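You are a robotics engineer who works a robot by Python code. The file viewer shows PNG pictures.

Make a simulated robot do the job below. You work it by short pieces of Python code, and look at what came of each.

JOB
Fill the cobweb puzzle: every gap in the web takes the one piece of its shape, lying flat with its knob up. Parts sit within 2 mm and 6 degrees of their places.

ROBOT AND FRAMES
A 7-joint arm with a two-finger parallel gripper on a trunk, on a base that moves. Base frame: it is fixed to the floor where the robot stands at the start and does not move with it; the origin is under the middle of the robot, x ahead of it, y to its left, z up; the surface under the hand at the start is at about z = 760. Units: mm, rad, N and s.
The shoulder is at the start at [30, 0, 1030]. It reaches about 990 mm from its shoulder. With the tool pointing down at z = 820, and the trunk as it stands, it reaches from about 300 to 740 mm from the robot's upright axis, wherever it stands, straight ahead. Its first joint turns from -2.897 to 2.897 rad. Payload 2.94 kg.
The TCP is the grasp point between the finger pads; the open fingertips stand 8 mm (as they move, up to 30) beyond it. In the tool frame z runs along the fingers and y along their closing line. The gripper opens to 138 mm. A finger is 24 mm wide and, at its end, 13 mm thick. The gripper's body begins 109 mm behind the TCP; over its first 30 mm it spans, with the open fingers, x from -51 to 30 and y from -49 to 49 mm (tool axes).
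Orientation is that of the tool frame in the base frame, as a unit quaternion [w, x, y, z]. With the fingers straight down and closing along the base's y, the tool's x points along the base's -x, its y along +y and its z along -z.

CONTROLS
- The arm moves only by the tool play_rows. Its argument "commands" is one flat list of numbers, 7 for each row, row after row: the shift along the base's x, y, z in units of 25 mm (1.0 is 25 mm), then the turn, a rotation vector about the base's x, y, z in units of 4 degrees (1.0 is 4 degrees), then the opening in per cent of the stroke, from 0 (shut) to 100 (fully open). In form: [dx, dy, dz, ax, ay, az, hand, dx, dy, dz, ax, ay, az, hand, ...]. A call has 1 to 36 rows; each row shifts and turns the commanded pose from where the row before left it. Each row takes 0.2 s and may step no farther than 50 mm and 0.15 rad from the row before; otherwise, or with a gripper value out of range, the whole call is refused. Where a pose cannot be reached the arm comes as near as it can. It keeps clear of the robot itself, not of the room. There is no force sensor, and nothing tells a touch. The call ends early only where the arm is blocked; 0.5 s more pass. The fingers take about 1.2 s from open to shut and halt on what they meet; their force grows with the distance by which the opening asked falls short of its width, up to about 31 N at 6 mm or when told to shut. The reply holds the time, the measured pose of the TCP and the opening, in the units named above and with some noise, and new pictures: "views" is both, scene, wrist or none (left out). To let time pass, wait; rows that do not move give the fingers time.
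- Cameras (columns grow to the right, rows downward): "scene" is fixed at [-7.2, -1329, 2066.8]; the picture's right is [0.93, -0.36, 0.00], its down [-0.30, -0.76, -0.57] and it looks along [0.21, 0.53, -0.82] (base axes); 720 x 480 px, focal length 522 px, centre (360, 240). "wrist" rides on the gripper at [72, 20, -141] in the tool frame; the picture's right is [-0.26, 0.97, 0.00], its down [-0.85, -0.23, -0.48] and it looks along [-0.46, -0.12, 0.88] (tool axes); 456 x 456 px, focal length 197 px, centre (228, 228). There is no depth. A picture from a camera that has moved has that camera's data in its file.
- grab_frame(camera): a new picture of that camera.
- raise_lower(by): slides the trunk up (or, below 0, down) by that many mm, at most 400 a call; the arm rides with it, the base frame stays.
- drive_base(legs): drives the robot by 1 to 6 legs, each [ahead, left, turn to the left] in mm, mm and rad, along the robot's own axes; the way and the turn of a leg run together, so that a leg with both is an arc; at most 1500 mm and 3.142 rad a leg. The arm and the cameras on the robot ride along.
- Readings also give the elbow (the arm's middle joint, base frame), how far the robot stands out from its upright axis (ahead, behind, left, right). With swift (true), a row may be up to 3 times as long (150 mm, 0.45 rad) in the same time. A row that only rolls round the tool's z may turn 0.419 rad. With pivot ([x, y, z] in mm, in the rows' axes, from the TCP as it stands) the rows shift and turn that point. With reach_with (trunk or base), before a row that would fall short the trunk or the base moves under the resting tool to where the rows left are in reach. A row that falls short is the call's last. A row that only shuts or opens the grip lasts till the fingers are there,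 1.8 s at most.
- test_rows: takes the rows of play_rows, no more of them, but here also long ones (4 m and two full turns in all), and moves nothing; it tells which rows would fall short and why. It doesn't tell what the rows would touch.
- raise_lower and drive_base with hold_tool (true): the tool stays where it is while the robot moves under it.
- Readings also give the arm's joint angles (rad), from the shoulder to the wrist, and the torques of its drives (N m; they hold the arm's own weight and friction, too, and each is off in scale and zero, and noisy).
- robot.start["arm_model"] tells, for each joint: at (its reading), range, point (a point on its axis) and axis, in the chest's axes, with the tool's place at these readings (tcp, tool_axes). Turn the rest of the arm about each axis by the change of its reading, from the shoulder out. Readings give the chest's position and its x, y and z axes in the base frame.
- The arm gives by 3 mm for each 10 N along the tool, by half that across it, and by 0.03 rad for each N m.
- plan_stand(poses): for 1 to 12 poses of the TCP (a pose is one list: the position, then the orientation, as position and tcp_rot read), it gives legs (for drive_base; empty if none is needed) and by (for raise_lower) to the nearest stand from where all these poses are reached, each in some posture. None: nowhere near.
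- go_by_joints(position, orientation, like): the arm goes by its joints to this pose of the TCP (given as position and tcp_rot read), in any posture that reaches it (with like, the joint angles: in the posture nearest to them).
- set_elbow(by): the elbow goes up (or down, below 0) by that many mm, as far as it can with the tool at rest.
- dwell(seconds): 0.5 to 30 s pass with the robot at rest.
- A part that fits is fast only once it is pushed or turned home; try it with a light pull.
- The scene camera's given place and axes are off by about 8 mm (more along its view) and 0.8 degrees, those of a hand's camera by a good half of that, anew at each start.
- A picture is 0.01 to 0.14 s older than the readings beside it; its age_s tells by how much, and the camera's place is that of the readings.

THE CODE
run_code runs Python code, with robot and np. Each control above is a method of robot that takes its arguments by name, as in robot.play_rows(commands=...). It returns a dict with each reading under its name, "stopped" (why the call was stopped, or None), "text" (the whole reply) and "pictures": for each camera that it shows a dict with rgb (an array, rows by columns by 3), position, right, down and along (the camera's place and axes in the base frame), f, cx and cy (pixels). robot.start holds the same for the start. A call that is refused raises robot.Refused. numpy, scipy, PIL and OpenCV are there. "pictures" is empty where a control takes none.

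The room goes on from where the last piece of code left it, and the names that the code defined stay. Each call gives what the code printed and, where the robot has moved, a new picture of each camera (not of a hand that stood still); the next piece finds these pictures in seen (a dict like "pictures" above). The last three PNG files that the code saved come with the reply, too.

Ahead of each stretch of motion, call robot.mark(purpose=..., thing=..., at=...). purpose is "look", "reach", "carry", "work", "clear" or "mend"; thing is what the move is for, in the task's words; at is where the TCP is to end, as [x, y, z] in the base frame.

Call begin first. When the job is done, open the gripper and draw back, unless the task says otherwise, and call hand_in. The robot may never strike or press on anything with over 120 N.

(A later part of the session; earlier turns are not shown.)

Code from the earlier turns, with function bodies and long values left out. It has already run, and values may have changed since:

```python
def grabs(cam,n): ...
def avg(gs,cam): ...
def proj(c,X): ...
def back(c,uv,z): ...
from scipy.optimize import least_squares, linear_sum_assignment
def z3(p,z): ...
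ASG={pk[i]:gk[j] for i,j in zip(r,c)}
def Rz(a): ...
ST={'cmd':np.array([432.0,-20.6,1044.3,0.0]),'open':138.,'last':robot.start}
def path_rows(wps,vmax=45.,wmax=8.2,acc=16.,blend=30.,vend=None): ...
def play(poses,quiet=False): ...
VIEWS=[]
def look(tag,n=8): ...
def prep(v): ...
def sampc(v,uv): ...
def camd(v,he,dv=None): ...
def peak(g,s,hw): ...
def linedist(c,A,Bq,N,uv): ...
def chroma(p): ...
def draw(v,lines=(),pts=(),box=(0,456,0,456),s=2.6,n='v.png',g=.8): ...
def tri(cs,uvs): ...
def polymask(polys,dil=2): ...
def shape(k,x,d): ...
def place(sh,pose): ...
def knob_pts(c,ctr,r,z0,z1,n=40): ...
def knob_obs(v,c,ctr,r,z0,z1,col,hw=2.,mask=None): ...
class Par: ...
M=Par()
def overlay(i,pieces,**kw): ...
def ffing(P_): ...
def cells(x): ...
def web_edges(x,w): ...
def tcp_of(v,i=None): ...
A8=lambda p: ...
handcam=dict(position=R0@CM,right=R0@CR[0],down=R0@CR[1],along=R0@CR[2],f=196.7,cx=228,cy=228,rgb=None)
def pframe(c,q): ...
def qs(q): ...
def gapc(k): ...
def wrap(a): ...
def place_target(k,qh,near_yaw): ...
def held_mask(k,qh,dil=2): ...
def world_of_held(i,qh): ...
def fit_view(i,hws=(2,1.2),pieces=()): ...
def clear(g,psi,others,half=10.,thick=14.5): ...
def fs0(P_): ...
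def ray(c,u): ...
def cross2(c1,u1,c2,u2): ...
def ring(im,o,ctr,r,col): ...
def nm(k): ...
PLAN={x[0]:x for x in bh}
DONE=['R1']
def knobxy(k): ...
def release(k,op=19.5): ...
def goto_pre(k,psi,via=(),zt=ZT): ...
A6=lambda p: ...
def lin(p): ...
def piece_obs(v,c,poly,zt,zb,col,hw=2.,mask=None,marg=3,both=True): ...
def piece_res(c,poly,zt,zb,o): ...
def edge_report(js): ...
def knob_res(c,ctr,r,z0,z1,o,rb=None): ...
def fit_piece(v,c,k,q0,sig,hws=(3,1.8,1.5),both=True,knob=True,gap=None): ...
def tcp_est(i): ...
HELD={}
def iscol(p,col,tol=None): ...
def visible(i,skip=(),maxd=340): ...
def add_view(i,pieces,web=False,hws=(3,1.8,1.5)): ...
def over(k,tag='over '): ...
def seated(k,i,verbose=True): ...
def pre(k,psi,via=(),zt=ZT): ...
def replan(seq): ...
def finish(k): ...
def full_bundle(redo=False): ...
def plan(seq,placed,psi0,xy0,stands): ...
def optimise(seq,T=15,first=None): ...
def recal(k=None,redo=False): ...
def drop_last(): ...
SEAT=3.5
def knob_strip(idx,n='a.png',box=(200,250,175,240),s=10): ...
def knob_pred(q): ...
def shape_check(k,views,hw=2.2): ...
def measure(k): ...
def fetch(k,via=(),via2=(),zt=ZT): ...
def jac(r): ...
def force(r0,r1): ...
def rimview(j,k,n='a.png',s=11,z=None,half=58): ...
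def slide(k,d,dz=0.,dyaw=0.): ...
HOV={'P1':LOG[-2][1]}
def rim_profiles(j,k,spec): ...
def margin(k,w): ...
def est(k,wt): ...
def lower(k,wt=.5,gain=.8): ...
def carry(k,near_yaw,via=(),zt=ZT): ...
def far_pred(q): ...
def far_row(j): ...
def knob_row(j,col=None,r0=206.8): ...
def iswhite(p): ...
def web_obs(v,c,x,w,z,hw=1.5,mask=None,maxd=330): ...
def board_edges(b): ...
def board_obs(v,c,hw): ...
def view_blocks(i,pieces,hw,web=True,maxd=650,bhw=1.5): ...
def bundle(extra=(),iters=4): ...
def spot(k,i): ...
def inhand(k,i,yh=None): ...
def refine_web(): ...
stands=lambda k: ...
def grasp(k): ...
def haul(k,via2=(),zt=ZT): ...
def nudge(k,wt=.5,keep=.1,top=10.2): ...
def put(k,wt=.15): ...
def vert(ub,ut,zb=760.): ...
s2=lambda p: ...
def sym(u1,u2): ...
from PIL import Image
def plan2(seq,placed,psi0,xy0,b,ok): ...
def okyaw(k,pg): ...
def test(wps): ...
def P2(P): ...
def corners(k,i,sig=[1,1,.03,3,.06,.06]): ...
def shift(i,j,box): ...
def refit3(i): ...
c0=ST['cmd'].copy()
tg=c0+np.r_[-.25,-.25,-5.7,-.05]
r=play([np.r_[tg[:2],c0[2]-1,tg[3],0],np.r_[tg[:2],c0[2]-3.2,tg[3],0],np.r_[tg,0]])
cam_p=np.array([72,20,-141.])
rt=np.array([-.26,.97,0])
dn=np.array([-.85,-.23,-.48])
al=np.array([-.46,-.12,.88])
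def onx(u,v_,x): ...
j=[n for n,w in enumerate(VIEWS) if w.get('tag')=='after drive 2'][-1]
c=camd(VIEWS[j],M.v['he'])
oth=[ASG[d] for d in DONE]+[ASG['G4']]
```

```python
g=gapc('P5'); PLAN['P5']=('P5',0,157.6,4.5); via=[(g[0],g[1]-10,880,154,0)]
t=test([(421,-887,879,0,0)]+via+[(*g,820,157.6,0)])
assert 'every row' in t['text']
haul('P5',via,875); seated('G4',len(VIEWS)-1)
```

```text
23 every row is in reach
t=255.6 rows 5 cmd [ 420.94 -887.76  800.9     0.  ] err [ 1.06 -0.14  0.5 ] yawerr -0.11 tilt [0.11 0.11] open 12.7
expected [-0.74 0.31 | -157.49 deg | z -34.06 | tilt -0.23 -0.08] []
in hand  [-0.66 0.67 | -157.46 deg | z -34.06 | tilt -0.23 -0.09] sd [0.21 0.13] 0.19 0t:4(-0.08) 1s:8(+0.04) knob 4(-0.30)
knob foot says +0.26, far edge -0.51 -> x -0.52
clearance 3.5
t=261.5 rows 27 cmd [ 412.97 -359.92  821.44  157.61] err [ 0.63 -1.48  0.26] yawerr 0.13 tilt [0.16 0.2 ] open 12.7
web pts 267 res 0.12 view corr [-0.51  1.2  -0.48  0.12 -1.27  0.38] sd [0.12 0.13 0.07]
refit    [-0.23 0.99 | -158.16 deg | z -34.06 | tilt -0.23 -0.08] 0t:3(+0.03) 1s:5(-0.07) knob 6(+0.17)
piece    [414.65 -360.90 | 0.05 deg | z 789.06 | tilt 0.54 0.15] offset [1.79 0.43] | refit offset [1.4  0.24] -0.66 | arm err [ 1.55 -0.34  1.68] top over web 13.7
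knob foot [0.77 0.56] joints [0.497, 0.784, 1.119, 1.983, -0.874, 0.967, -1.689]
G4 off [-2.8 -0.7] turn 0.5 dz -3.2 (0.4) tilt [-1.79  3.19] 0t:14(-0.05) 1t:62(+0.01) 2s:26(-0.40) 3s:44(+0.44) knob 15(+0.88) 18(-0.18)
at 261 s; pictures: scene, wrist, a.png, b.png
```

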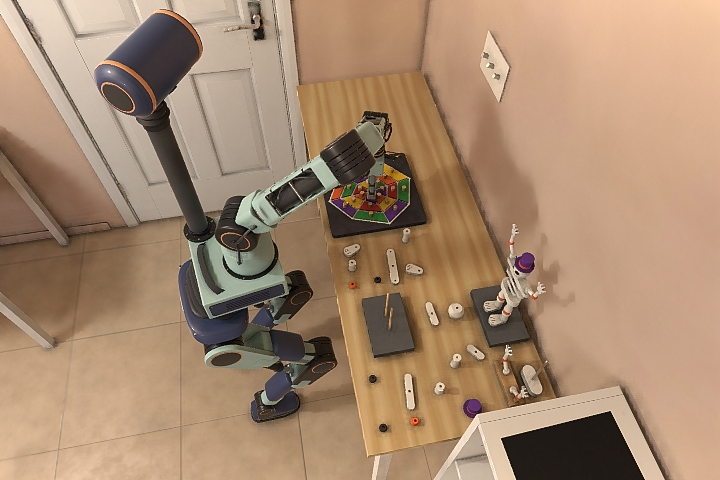

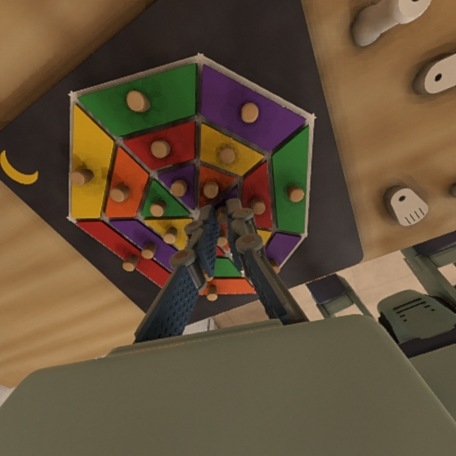

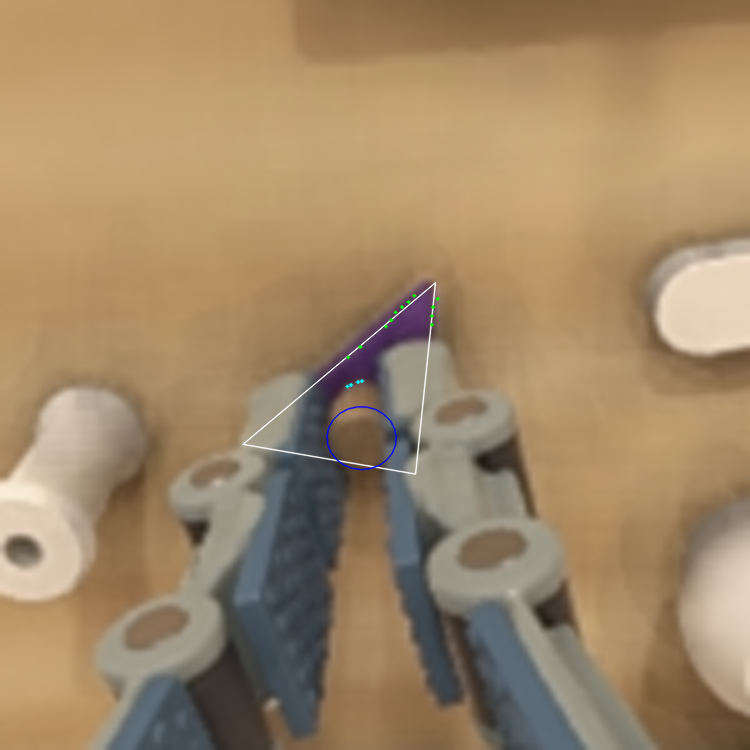

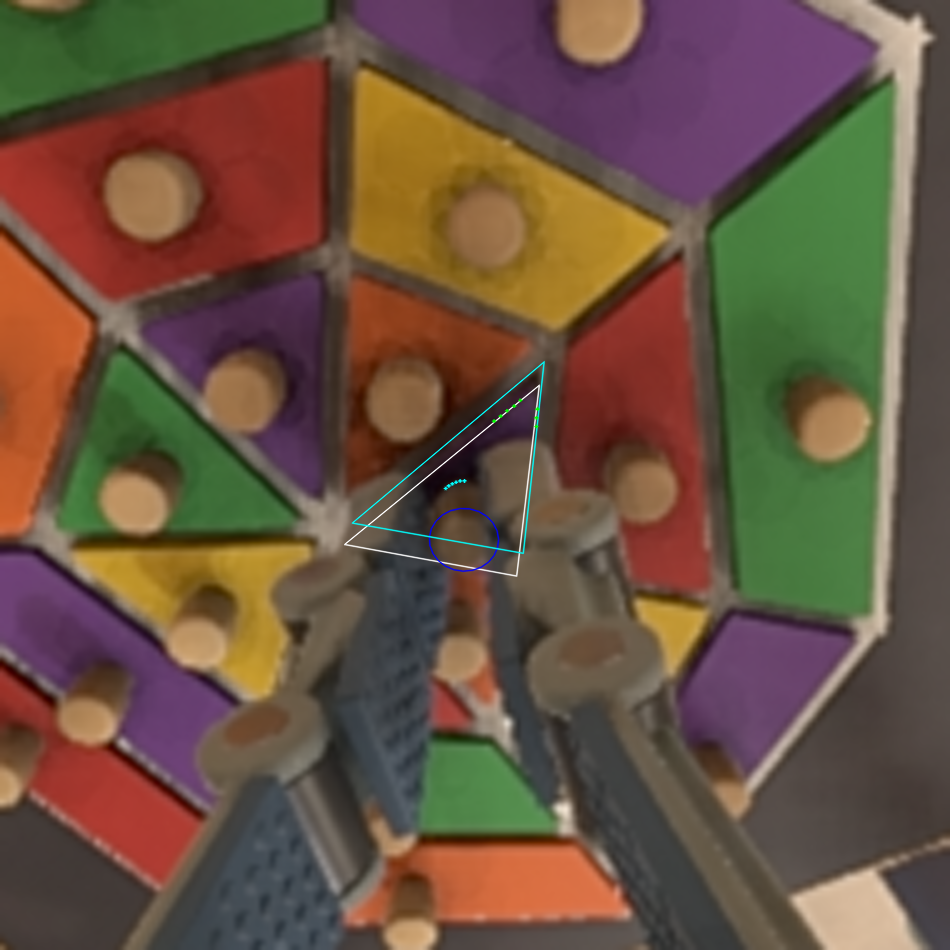

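```python
def knobs_check(i,show_=False):
    v=VIEWS[i]; c=camd(v,M.v['he'],M.v['v%d'%i]); out={}; pp=[]; pl=[]
    for k in DONE:
        q0=np.r_[gapc(k),0,M.v['zw'][0]+SEAT,0,0]; q=q0.copy()
        u=proj(c,np.array([[*q0[:2],q0[3]+16]]))[0]
        if not(12<u[0]<444 and 12<u[1]<444) or v['mask'][int(u[1]),int(u[0])]: continue
        for hw in(2.5,1.6):
            cp=pframe(c,q); ok=knob_obs(v,cp,M.v['k'+k],M.v['kr'][0],0,M.v['kh'][0],k[0],hw,v.get('mask'))
            if len(ok)<10: break
            f=lambda xy:knob_res(pframe(c,np.r_[xy,q0[2:]]),M.v['k'+k],M.v['kr'][0],0,M.v['kh'][0],ok)
            s=least_squares(f,q[:2],loss='soft_l1',f_scale=.2,x_scale=1,diff_step=1e-5); q[:2]=s.x
        if len(ok)>=14: out[k]=q[:2]-q0[:2]; print(k,ASG[k],(q[:2]-q0[:2]).round(2),len(ok),'rms %.2f'%np.sqrt(np.mean(s.fun**2)),end=' | '); pp.append((ok[:,1:3],(0,255,255)))
    print('\nmedian',np.median(list(out.values()),0),'mean',np.mean(list(out.values()),0))
    if show_:
        L=[(proj(c,z3(cl,M.v['zw'][0])),(255,0,255)) for cl in cells(M.v['web']).values()]
        draw(v,L,pp,(60,330,40,310),4,'a.png')
    return out
from scipy.optimize import least_squares
n=len(VIEWS); K1=knobs_check(n-1,True)
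j=[t for t,w in enumerate(VIEWS) if w.get('tag')=='down O4'][-1]; K2=knobs_check(j)
j=[t for t,w in enumerate(VIEWS) if w.get('tag')=='down G4'][-1]; K3=knobs_check(j)
```

```text
R1 (1, 2) [0.91 0.98] 16 rms 0.13 | P2 (3, 0) [0.22 0.33] 26 rms 0.37 | Y2 (1, 0) [0.66 0.45] 15 rms 0.35 | O3 (4, 0) [-0.49 -0.34] 36 rms 0.45 | G1 (3, 2) [0.44 0.41] 35 rms 0.29 | Y1 (2, 2) [0.06 1.02] 23 rms 0.23 | P3 (4, 2) [0.1  0.36] 40 rms 0.68 | R3 (3, 1) [0.78 0.11] 40 rms 0.34 | R4 (5, 1) [-0.16  0.44] 27 rms 0.22 | G3 (2, 0) [-0.5   0.16] 28 rms 0.24 | Y3 (4, 1) [-0.16 -0.51] 31 rms 0.32 | O4 (2, 1) [0.25 0.35] 30 rms 0.22 | G4 (5, 2) [-0.14 -0.39] 33 rms 0.36 | 
median [0.1  0.35] mean [0.15 0.26]
R1 (1, 2) [0.16 0.44] 24 rms 0.40 | P2 (3, 0) [ 0.42 -0.03] 39 rms 0.39 | Y2 (1, 0) [-0.15 -0.58] 34 rms 0.34 | O3 (4, 0) [-0.12 -0.31] 37 rms 0.29 | R2 (0, 0) [0.39 0.33] 40 rms 0.87 | O1 (6, 0) [0.25 0.05] 32 rms 0.52 | G1 (3, 2) [0.86 0.34] 21 rms 0.12 | G2 (0, 1) [0.13 0.02] 30 rms 0.62 | P3 (4, 2) [0.27 0.06] 14 rms 0.15 | R3 (3, 1) [ 0.86 -0.1 ] 22 rms 0.28 | R4 (5, 1) [0.08 0.37] 15 rms 0.43 | G3 (2, 0) [-0.49 -0.17] 40 rms 0.32 | P4 (1, 1) [0.09 0.23] 32 rms 0.42 | Y3 (4, 1) [-0.27 -0.45] 14 rms 0.26 | 
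median [0.15 0.04] mean [0.18 0.02]
P2 (3, 0) [0.39 0.08] 35 rms 0.53 | Y2 (1, 0) [-0.08 -0.72] 20 rms 0.50 | O3 (4, 0) [-0.31 -0.09] 40 rms 0.52 | R2 (0, 0) [0.15 0.39] 31 rms 0.46 | P1 (6, 2) [0.24 0.33] 19 rms 0.63 | O1 (6, 0) [0.18 0.09] 27 rms 0.35 | G1 (3, 2) [0.75 0.44] 15 rms 0.12 | P3 (4, 2) [0.14 0.19] 26 rms 0.34 | R3 (3, 1) [0.93 0.18] 19 rms 0.32 | R4 (5, 1) [0.09 0.48] 33 rms 0.51 | G3 (2, 0) [-0.4   0.06] 27 rms 0.38 | Y3 (4, 1) [-0.66  0.35] 21 rms 0.35 | Y4 (6, 1) [ 0.07 -0.38] 31 rms 0.27 | 
median [0.14 0.18] mean [0.11 0.11]
at 261 s; pictures: a.png
```

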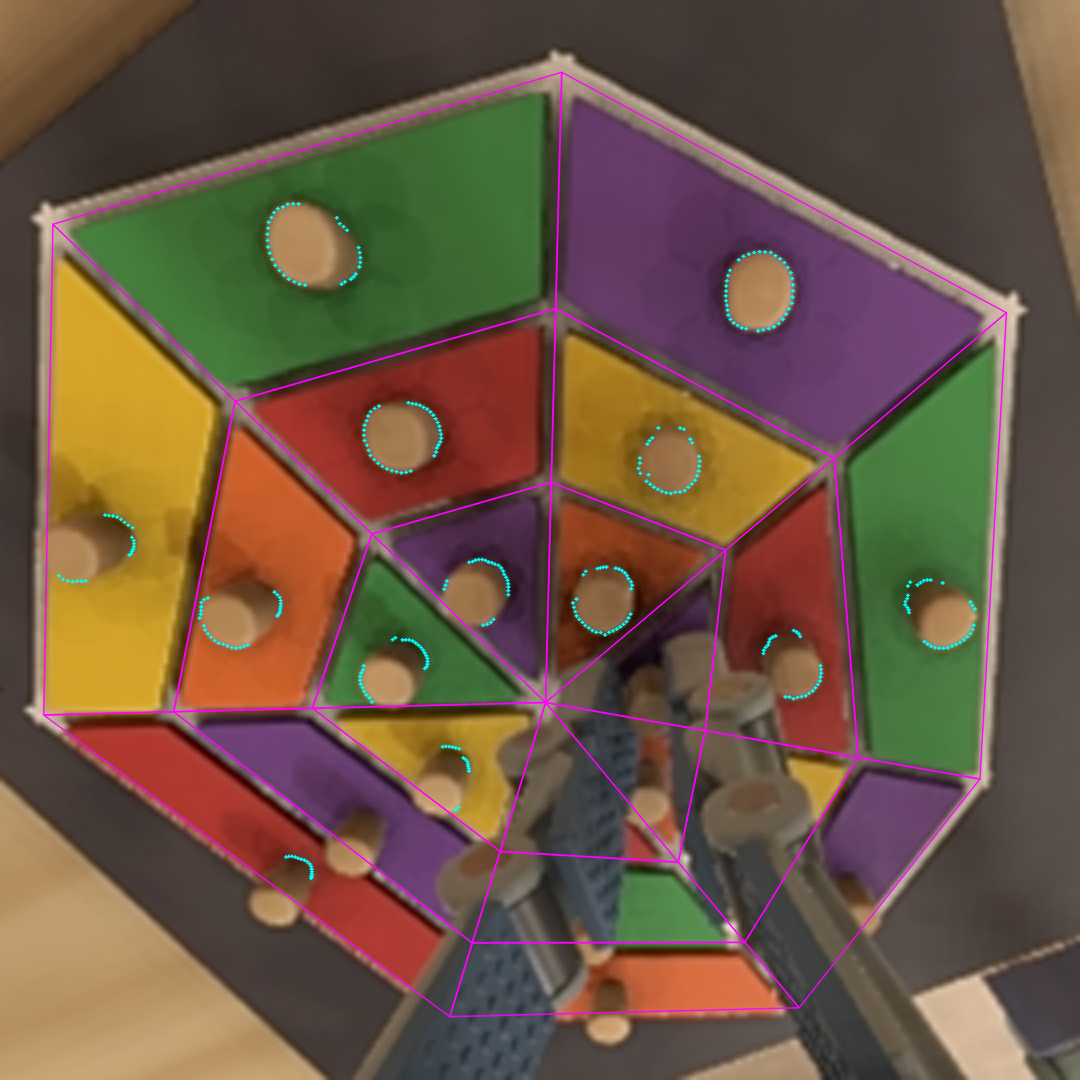

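```python
nudge('P5',.3); K=knobs_check(len(VIEWS)-1)
```

```text
nudge [-1.5  -0.34 -3.48  0.14]
web pts 286 res 0.12 view corr [-0.15 -1.16  0.24  0.54  1.   -0.63] sd [0.11 0.13 0.07]
refit    [-0.24 0.99 | -158.25 deg | z -34.06 | tilt -0.23 -0.08] 0t:3(+0.12) 1s:5(-0.16) knob 6(+0.22)
piece    [413.35 -361.14 | 0.06 deg | z 785.90 | tilt 0.45 0.14] offset [0.48 0.19] | refit offset [ 0.1 -0. ] -0.73 | arm err [ 1.74 -0.19  1.99] top over web 10.5
margin 0.17
P2 (3, 0) [0.25 0.34] 25 rms 0.32 | Y2 (1, 0) [0.82 0.56] 17 rms 0.43 | O3 (4, 0) [-0.36 -0.15] 37 rms 0.44 | G1 (3, 2) [0.51 0.61] 34 rms 0.24 | Y1 (2, 2) [0.18 1.08] 24 rms 0.17 | P3 (4, 2) [0.1  0.53] 40 rms 0.81 | R3 (3, 1) [0.82 0.33] 38 rms 0.33 | R4 (5, 1) [-0.15  0.66] 20 rms 0.24 | G3 (2, 0) [-0.65  0.25] 26 rms 0.21 | P4 (1, 1) [0.14 0.39] 15 rms 0.20 | Y3 (4, 1) [-0.18 -0.  ] 36 rms 0.27 | O4 (2, 1) [0.26 0.52] 32 rms 0.43 | G4 (5, 2) [-0.19 -0.36] 32 rms 0.48 | 
median [0.14 0.39] mean [0.12 0.36]
at 262 s; pictures: scene, wrist, b.png
```

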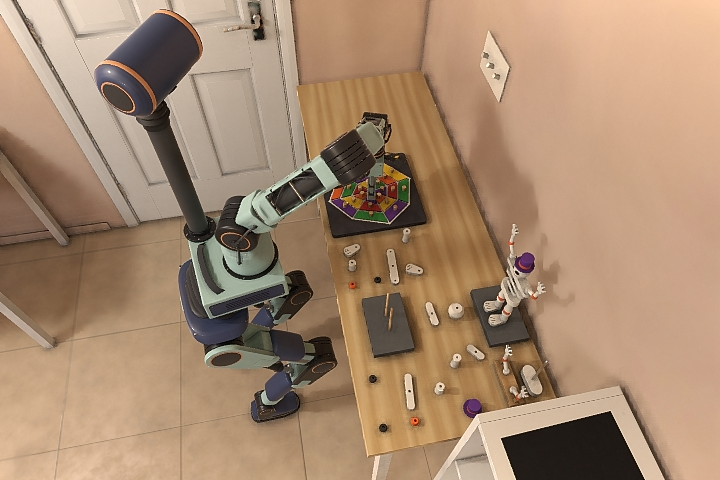

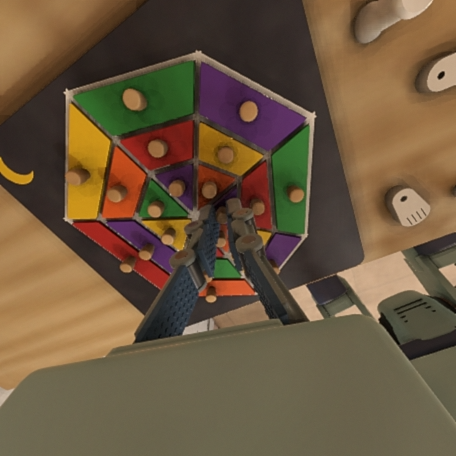

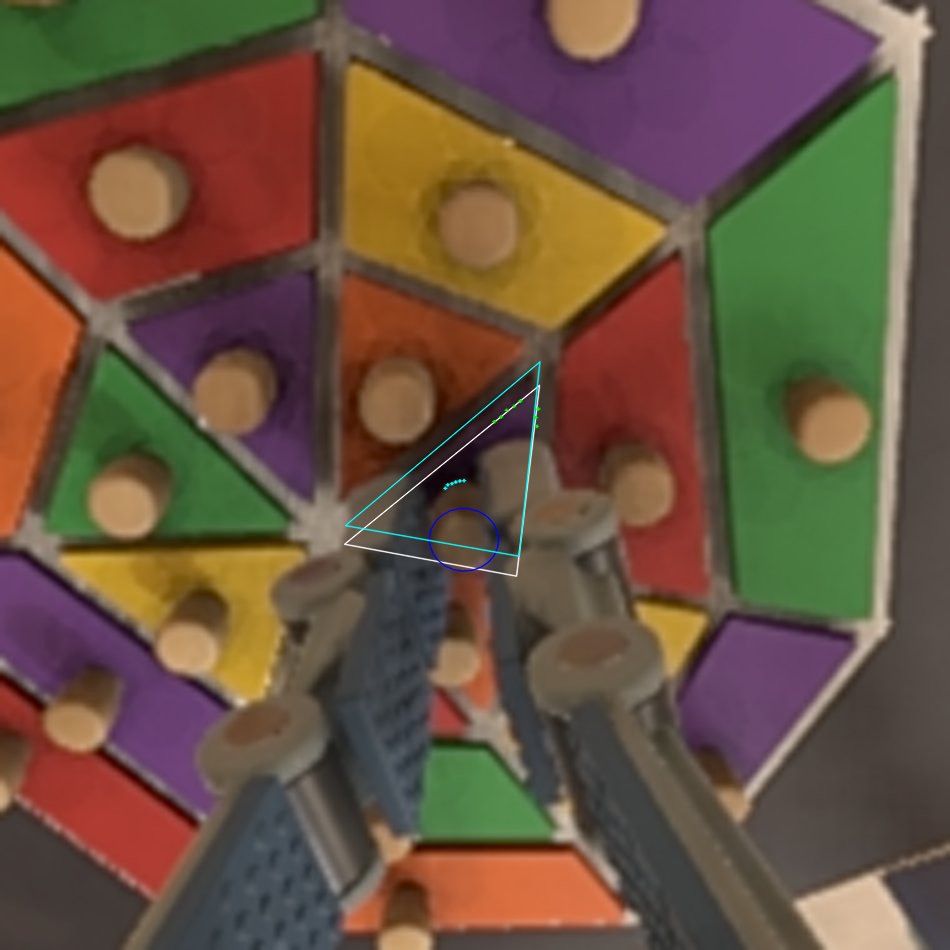

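```python
HELD['P5']['w'][1]-=.2; HELD['P5']['w2'][1]-=.2
lower('P5',.3,gain=.7)
```

```text
step [-0.26  0.05 -5.82  0.13] force [ 2.38 -1.34  0.2 ]
web pts 305 res 0.12 view corr [-0.12 -1.27  0.43  2.64  0.02 -0.57] sd [0.1  0.12 0.06]
refit    [-0.66 1.18 | -158.26 deg | z -34.06 | tilt -0.23 -0.09] 0t:3(+0.29) 1s:5(+0.41) knob 6(+0.02)
piece    [412.77 -361.40 | -0.00 deg | z 780.26 | tilt 0.47 0.09] offset [-0.09 -0.07] | refit offset [-0.16 -0.6 ] -0.81 | arm err [ 1.39 -0.53  2.17] top over web 4.9
NOT SEATED
at 263 s; pictures: scene, wrist, c.png
```

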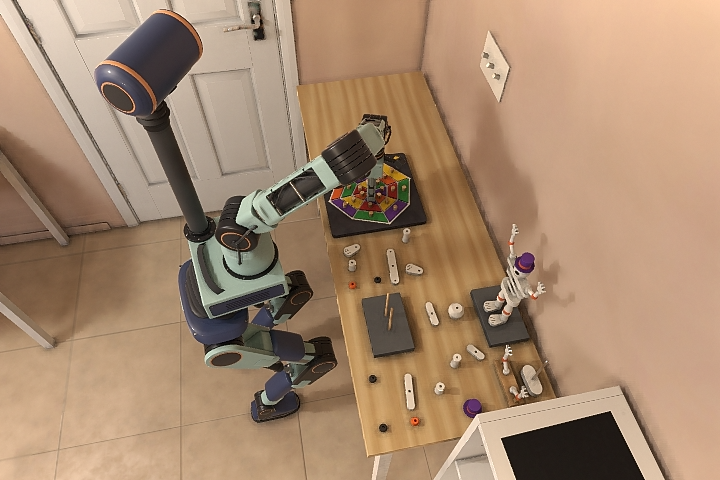

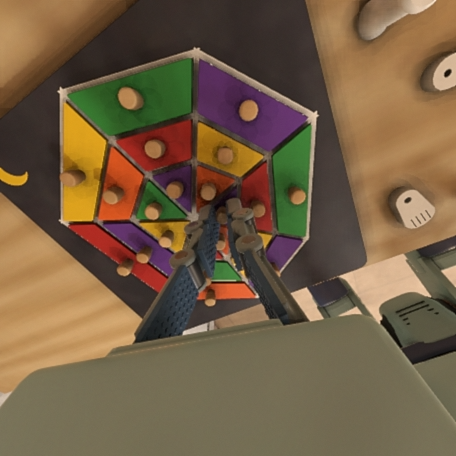

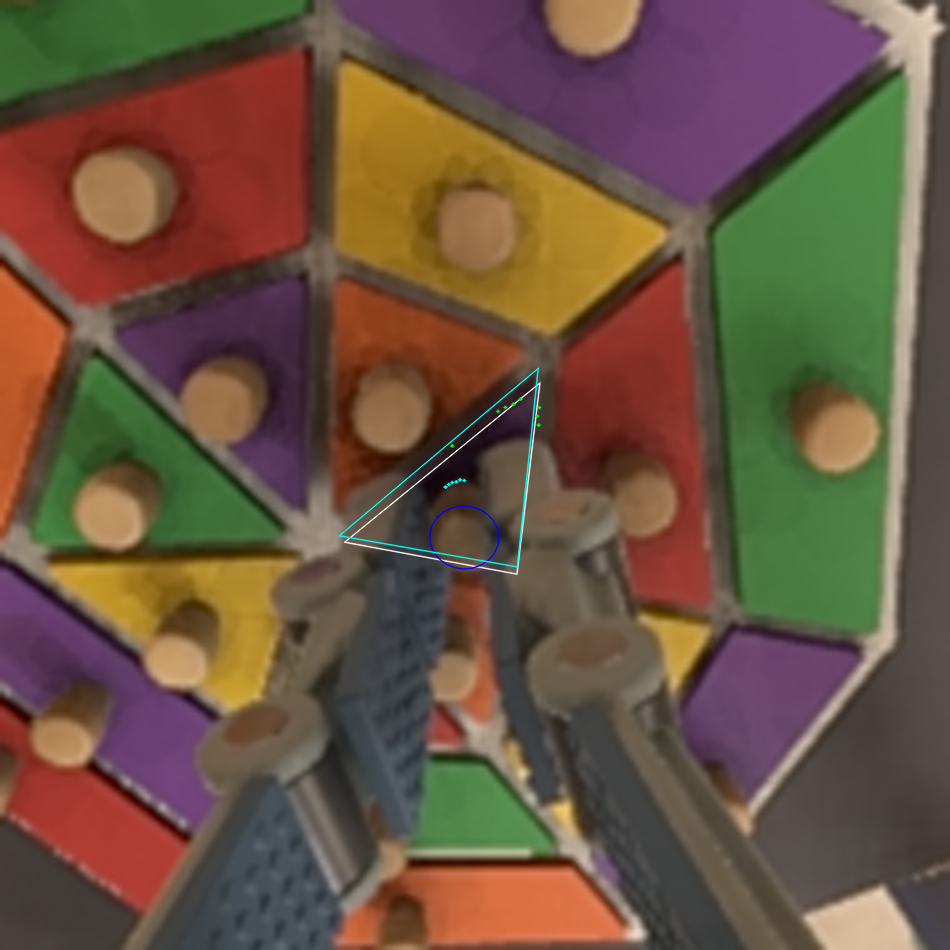

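```python
c0=ST['cmd'].copy(); tg=c0+np.r_[0,0,-1.7,0]; robot.mark(purpose='carry',thing=nm('P5'),at=[float(x) for x in tg[:3]])
r=play([np.r_[tg,0]]); print('force',force(HOV['P5'],r)); w=over('P5','down ')
```

```text
t=263.8 rows 1 cmd [ 411.21 -360.21  810.44  157.87] err [ 1.19 -1.79  3.86] yawerr -0.13 tilt [0.13 0.09] open 12.7
force [ 0.39 -1.29  3.98]
web pts 312 res 0.12 view corr [ 0.21 -1.17 -0.41 -0.52 -0.88 -0.69] sd [0.1  0.11 0.06]
refit    [-0.61 1.13 | -158.00 deg | z -34.06 | tilt -0.23 -0.09] 0t:3(+0.38) 1s:4(+0.34) knob 6(-0.10)
piece    [412.71 -361.38 | 0.02 deg | z 779.23 | tilt 0.46 0.12] offset [-0.15 -0.05] | refit offset [-0.24 -0.52] -0.53 | arm err [ 1.34 -0.48  2.85] top over web 3.8
at 264 s; pictures: scene, wrist, c.png
```

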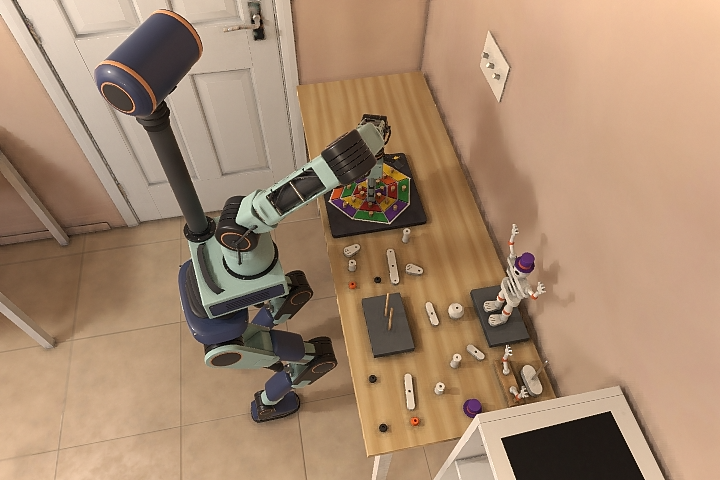

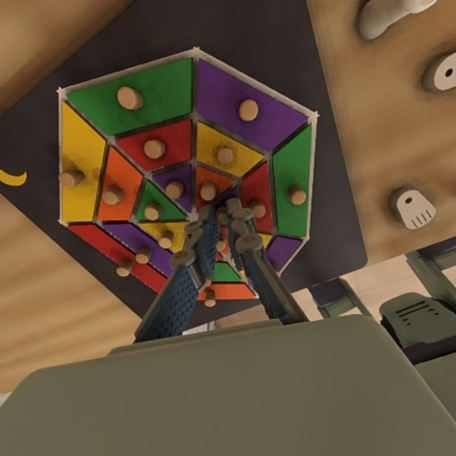

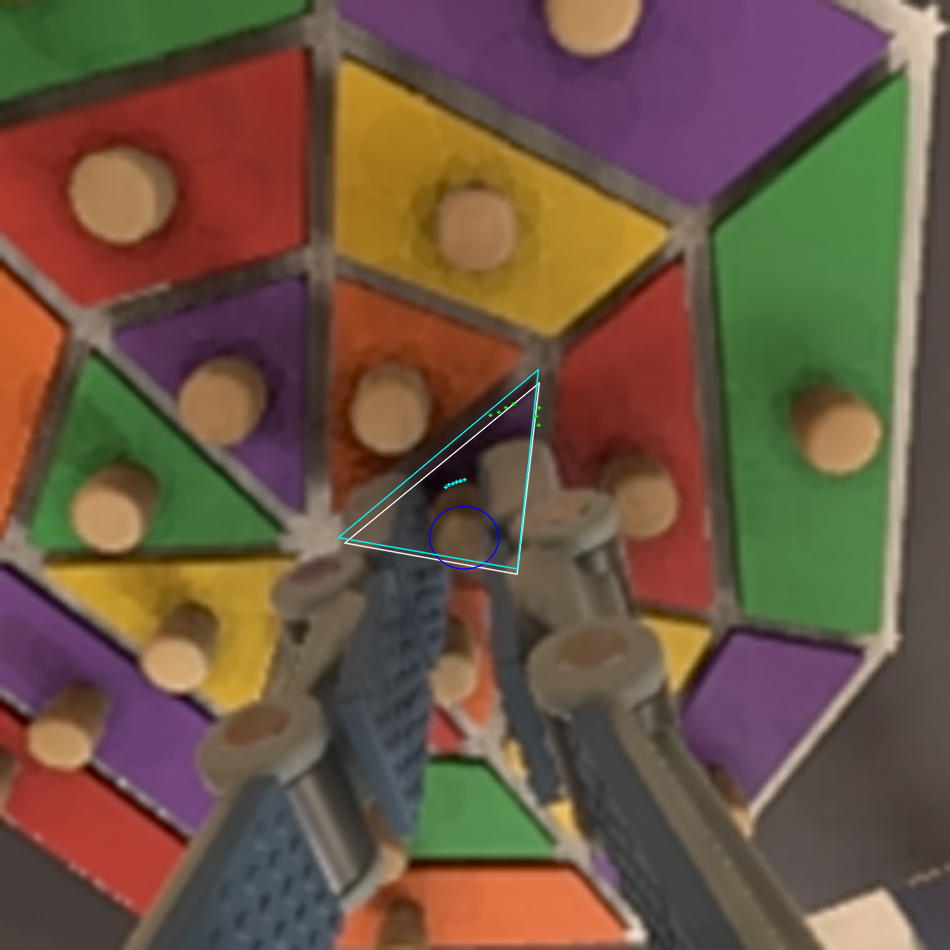

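```python
h=camd(handcam,M.v['he']); allv=np.vstack(list(cells(M.v['web']).values()))
def sees(x,y,z,yaw):
    R=Rz(np.radians(yaw)); P=(z3(allv,M.v['zw'][0])-[x,y,z])@R; u=proj(h,P); return u.min(0).round(),u.max(0).round()
print(allv.min(0),allv.max(0))
for c in[(400,-335,930,158),(400,-335,950,158),(385,-325,950,158),(390,-335,965,158),(380,-325,980,158)]: print(c,sees(*c))
c0=ST['cmd']; t=test([(c0[0],c0[1],855,c0[3],17.5),(390,-335,965,c0[3],138)])
```

```text
[ 286.18 -470.71] [ 564.68 -220.82]
(400, -335, 930, 158) (array([121.,  55.]), array([293., 237.]))
(400, -335, 950, 158) (array([127.,  60.]), array([289., 232.]))
(385, -325, 950, 158) (array([124.,  41.]), array([290., 223.]))
(390, -335, 965, 158) (array([126.,  55.]), array([283., 224.]))
(380, -325, 980, 158) (array([130.,  45.]), array([283., 214.]))
7 every row is in reach
at 264 s; pictures: scene, wrist
```

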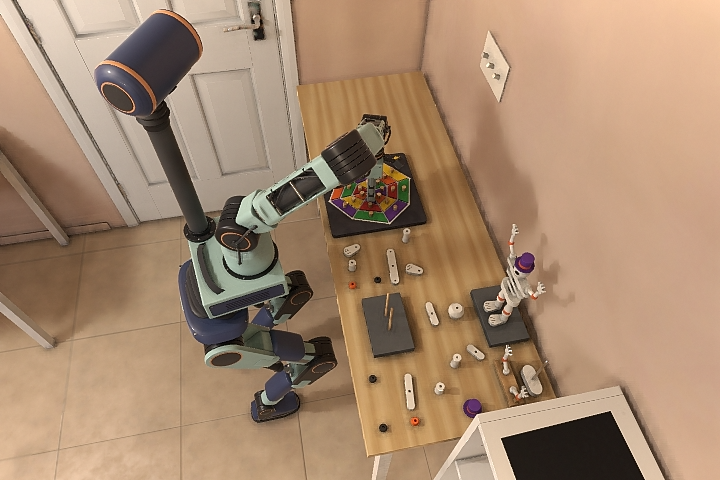

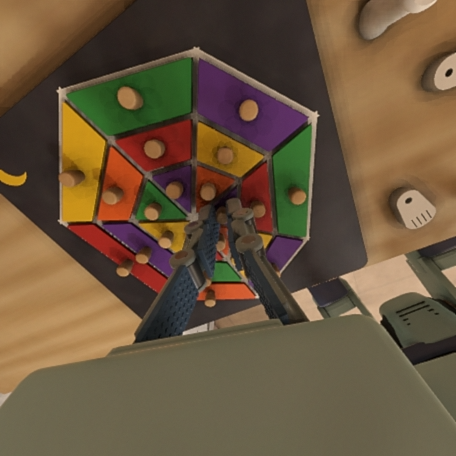

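```python
release('P5',op=17.5); DONE.append('P5')
c0=ST['cmd'].copy(); robot.mark(purpose='clear',thing=nm('P5'),at=[378.,-335.,930.])
r=play(path_rows([(c0[0],c0[1],872,c0[3],17.5),(378,-335,930,c0[3],138)]))
v=look('final',12); i=len(VIEWS)-1; v['filled']=[ASG[d] for d in DONE]
Image.fromarray(np.clip(v['rgb'],0,255).astype(np.uint8)).crop((90,0,330,240)).resize((1200,1200),Image.LANCZOS).save('a.png')
print(len(DONE),len(set(ASG[d] for d in DONE)))
```

```text
t=266.3 rows 6 cmd [ 378.   -335.    930.    157.87] err [ 0.7 -1.3  1.1] yawerr -0.02 tilt [-0.02 -0.11] open 137.6
21 21
at 266 s; pictures: scene, wrist, a.png
```

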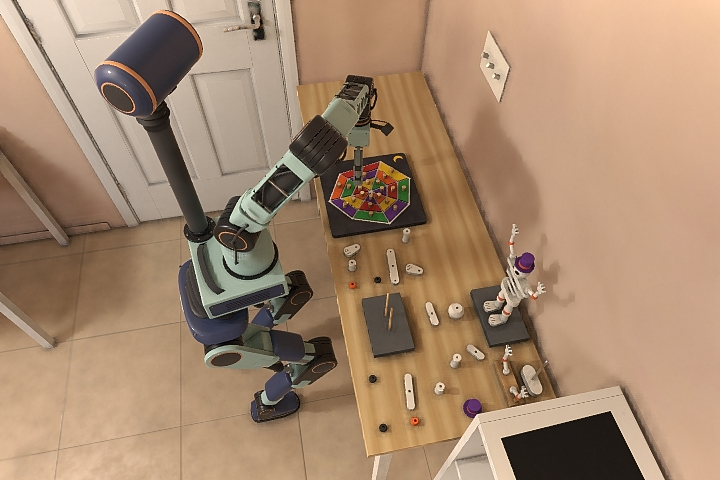

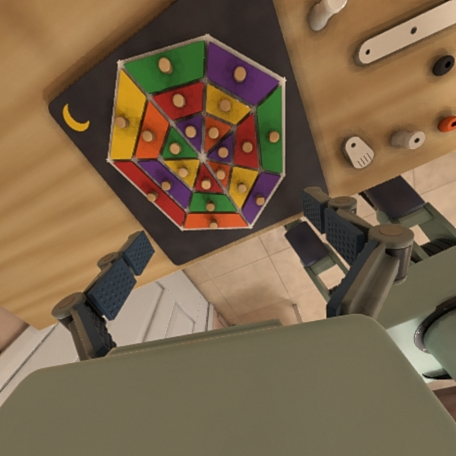

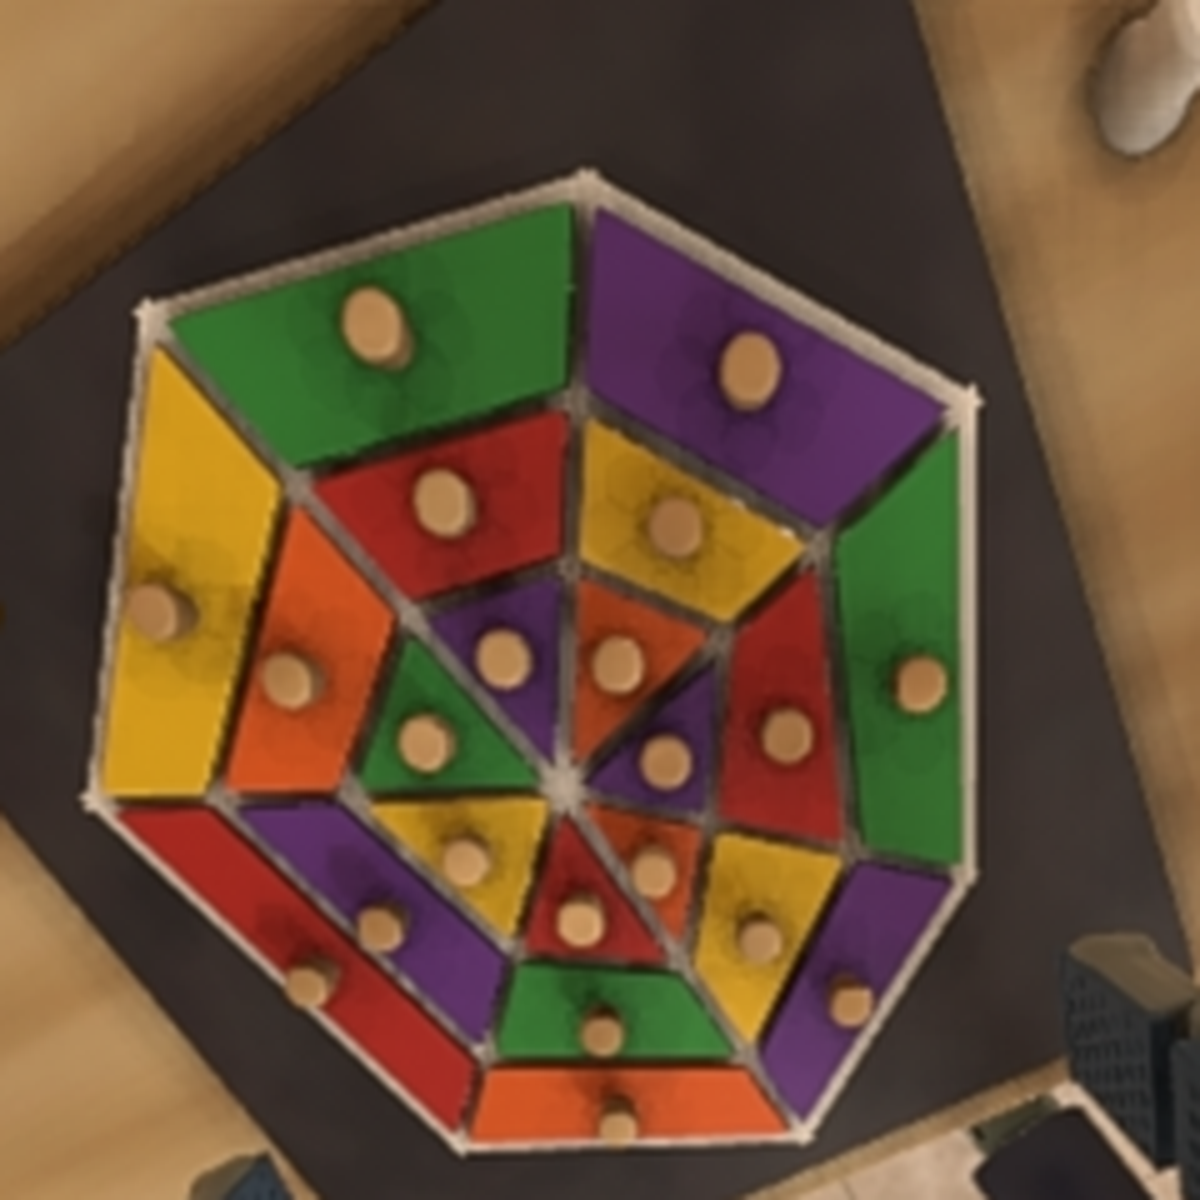

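```python
mask=np.zeros((456,456),bool); mask[245:]=True; mask[180:,298:]=True; v['mask']=mask
M.add('v%d'%i,np.zeros(6),[1,1,.5,1.5,1.5,2.5]); add_view(i,[],web=True,hws=(2,1.5,1.2)); print('view corr',M.v['v%d'%i])
c=camd(v,M.v['he'],M.v['v%d'%i])
tags=[w.get('tag') for w in VIEWS]
def last(t): return [n for n,x in enumerate(tags) if x==t][-1]
use=[i,last('down P5'),last('down G4'),last('down O4'),last('down Y4'),last('up Y3')]
L=[]; rows_=[]
for k in DONE:
    q0=np.r_[gapc(k),0,M.v['zw'][0]+SEAT,0,0]
    q,sd,info=fit_piece(v,c,k,q0,[1.5,1.5,.08,.01,1e-4,1e-4],hws=(1.8,1.4,1.2)); L+=v['pl']
    # knob triangulated over the views taken after this piece was let go
    obs=[]
    for j in use:
        w=VIEWS[j]
        if j!=i and ASG[k] not in w['filled']: continue
        cj=camd(w,M.v['he'],M.v['v%d'%j]); u=proj(cj,np.array([[*q0[:2],q0[3]+16]]))[0]
        if not(12<u[0]<444 and 12<u[1]<444) or w['mask'][int(u[1]),int(u[0])]: continue
        ok=knob_obs(w,pframe(cj,q0),M.v['k'+k],M.v['kr'][0],0,M.v['kh'][0],k[0],2.,w.get('mask'))
        if len(ok)>=8: obs.append((cj,ok))
    f=lambda p:np.concatenate([knob_res(pframe(cj,q0+[p[0],p[1],0,p[2],0,0]),M.v['k'+k],M.v['kr'][0],0,M.v['kh'][0],ok) for cj,ok in obs]+[[p[2]*.05]])
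    s=least_squares(f,np.full(3,.01),loss='soft_l1',f_scale=.2,diff_step=None,jac=lambda p:np.stack([(f(p+e*.02)-f(p-e*.02))/.04 for e in np.eye(3)],1))
    print('%s outline off %.1f mm, turn %+.1f deg | knob xy %s dz %+.1f (%d views)'%(k,np.linalg.norm(q[:2]-q0[:2]),np.degrees(q[2]),s.x[:2].round(1),s.x[2],len(obs)))
draw(v,L,[],(90,330,10,250),5,'a.png')
s0=robot.start['pictures']['scene']['rgb']; s1=avg(grabs('scene',6),'scene')['rgb']
box=(300,120,580,480); A=Image.fromarray(np.uint8(s0)).crop(box); B=Image.fromarray(np.clip(s1,0,255).astype(np.uint8)).crop(box)
im=Image.new('RGB',(560,360)); im.paste(A,(0,0)); im.paste(B,(280,0)); im.resize((1680,1080),Image.LANCZOS).save('b.png')
```

```text
view corr [-0.65  0.16  0.06  0.8   0.02 -0.39]
R1 outline off 0.5 mm, turn +0.1 deg | knob xy [0.1 0.3] dz +0.5 (4 views)
P2 outline off 0.6 mm, turn +0.4 deg | knob xy [0.1 0.1] dz +1.0 (5 views)
Y2 outline off 0.5 mm, turn +0.6 deg | knob xy [ 0.  -0.5] dz +0.5 (5 views)
O3 outline off 0.3 mm, turn +0.2 deg | knob xy [-0.2 -0.3] dz +0.2 (5 views)
R2 outline off 0.8 mm, turn -0.2 deg | knob xy [0.2 0.3] dz +0.4 (5 views)
P1 outline off 2.0 mm, turn -0.3 deg | knob xy [0.1 0.3] dz +0.4 (4 views)
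O1 outline off 0.3 mm, turn -0.9 deg | knob xy [0.3 0.1] dz +0.7 (4 views)
O2 outline off 0.5 mm, turn -0.0 deg | knob xy [-0.8 -0.2] dz +2.3 (3 views)
G1 outline off 1.4 mm, turn +0.0 deg | knob xy [0.4 0.4] dz +0.3 (4 views)
G2 outline off 0.6 mm, turn +0.2 deg | knob xy [0.1 0.1] dz +0.2 (5 views)
Y1 outline off 0.9 mm, turn -0.2 deg | knob xy [0.1 1.2] dz -0.4 (3 views)
P3 outline off 0.3 mm, turn -0.3 deg | knob xy [-0.   0.4] dz +0.7 (5 views)
R3 outline off 0.7 mm, turn -0.3 deg | knob xy [0.7 0. ] dz +0.7 (5 views)
R4 outline off 0.5 mm, turn +0.1 deg | knob xy [0.1 0.4] dz +0.2 (5 views)
G3 outline off 0.4 mm, turn +0.2 deg | knob xy [-0.5 -0.1] dz +0.4 (4 views)
P4 outline off 1.0 mm, turn +1.9 deg | knob xy [0.  0.1] dz +0.7 (4 views)
Y3 outline off 0.7 mm, turn +0.2 deg | knob xy [-0.4 -0.2] dz +0.1 (6 views)
Y4 outline off 0.6 mm, turn -0.4 deg | knob xy [-0.5 -0.3] dz -1.2 (2 views)
O4 outline off 0.2 mm, turn +0.3 deg | knob xy [0.2 0.2] dz +0.3 (2 views)
G4 outline off 1.5 mm, turn +1.9 deg | knob xy [-0.7 -0.5] dz -1.0 (2 views)
P5 outline off 1.1 mm, turn +0.4 deg | knob xy [ 0.  -0.9] dz +7.8 (1 views)
at 266 s; pictures: a.png, b.png
```

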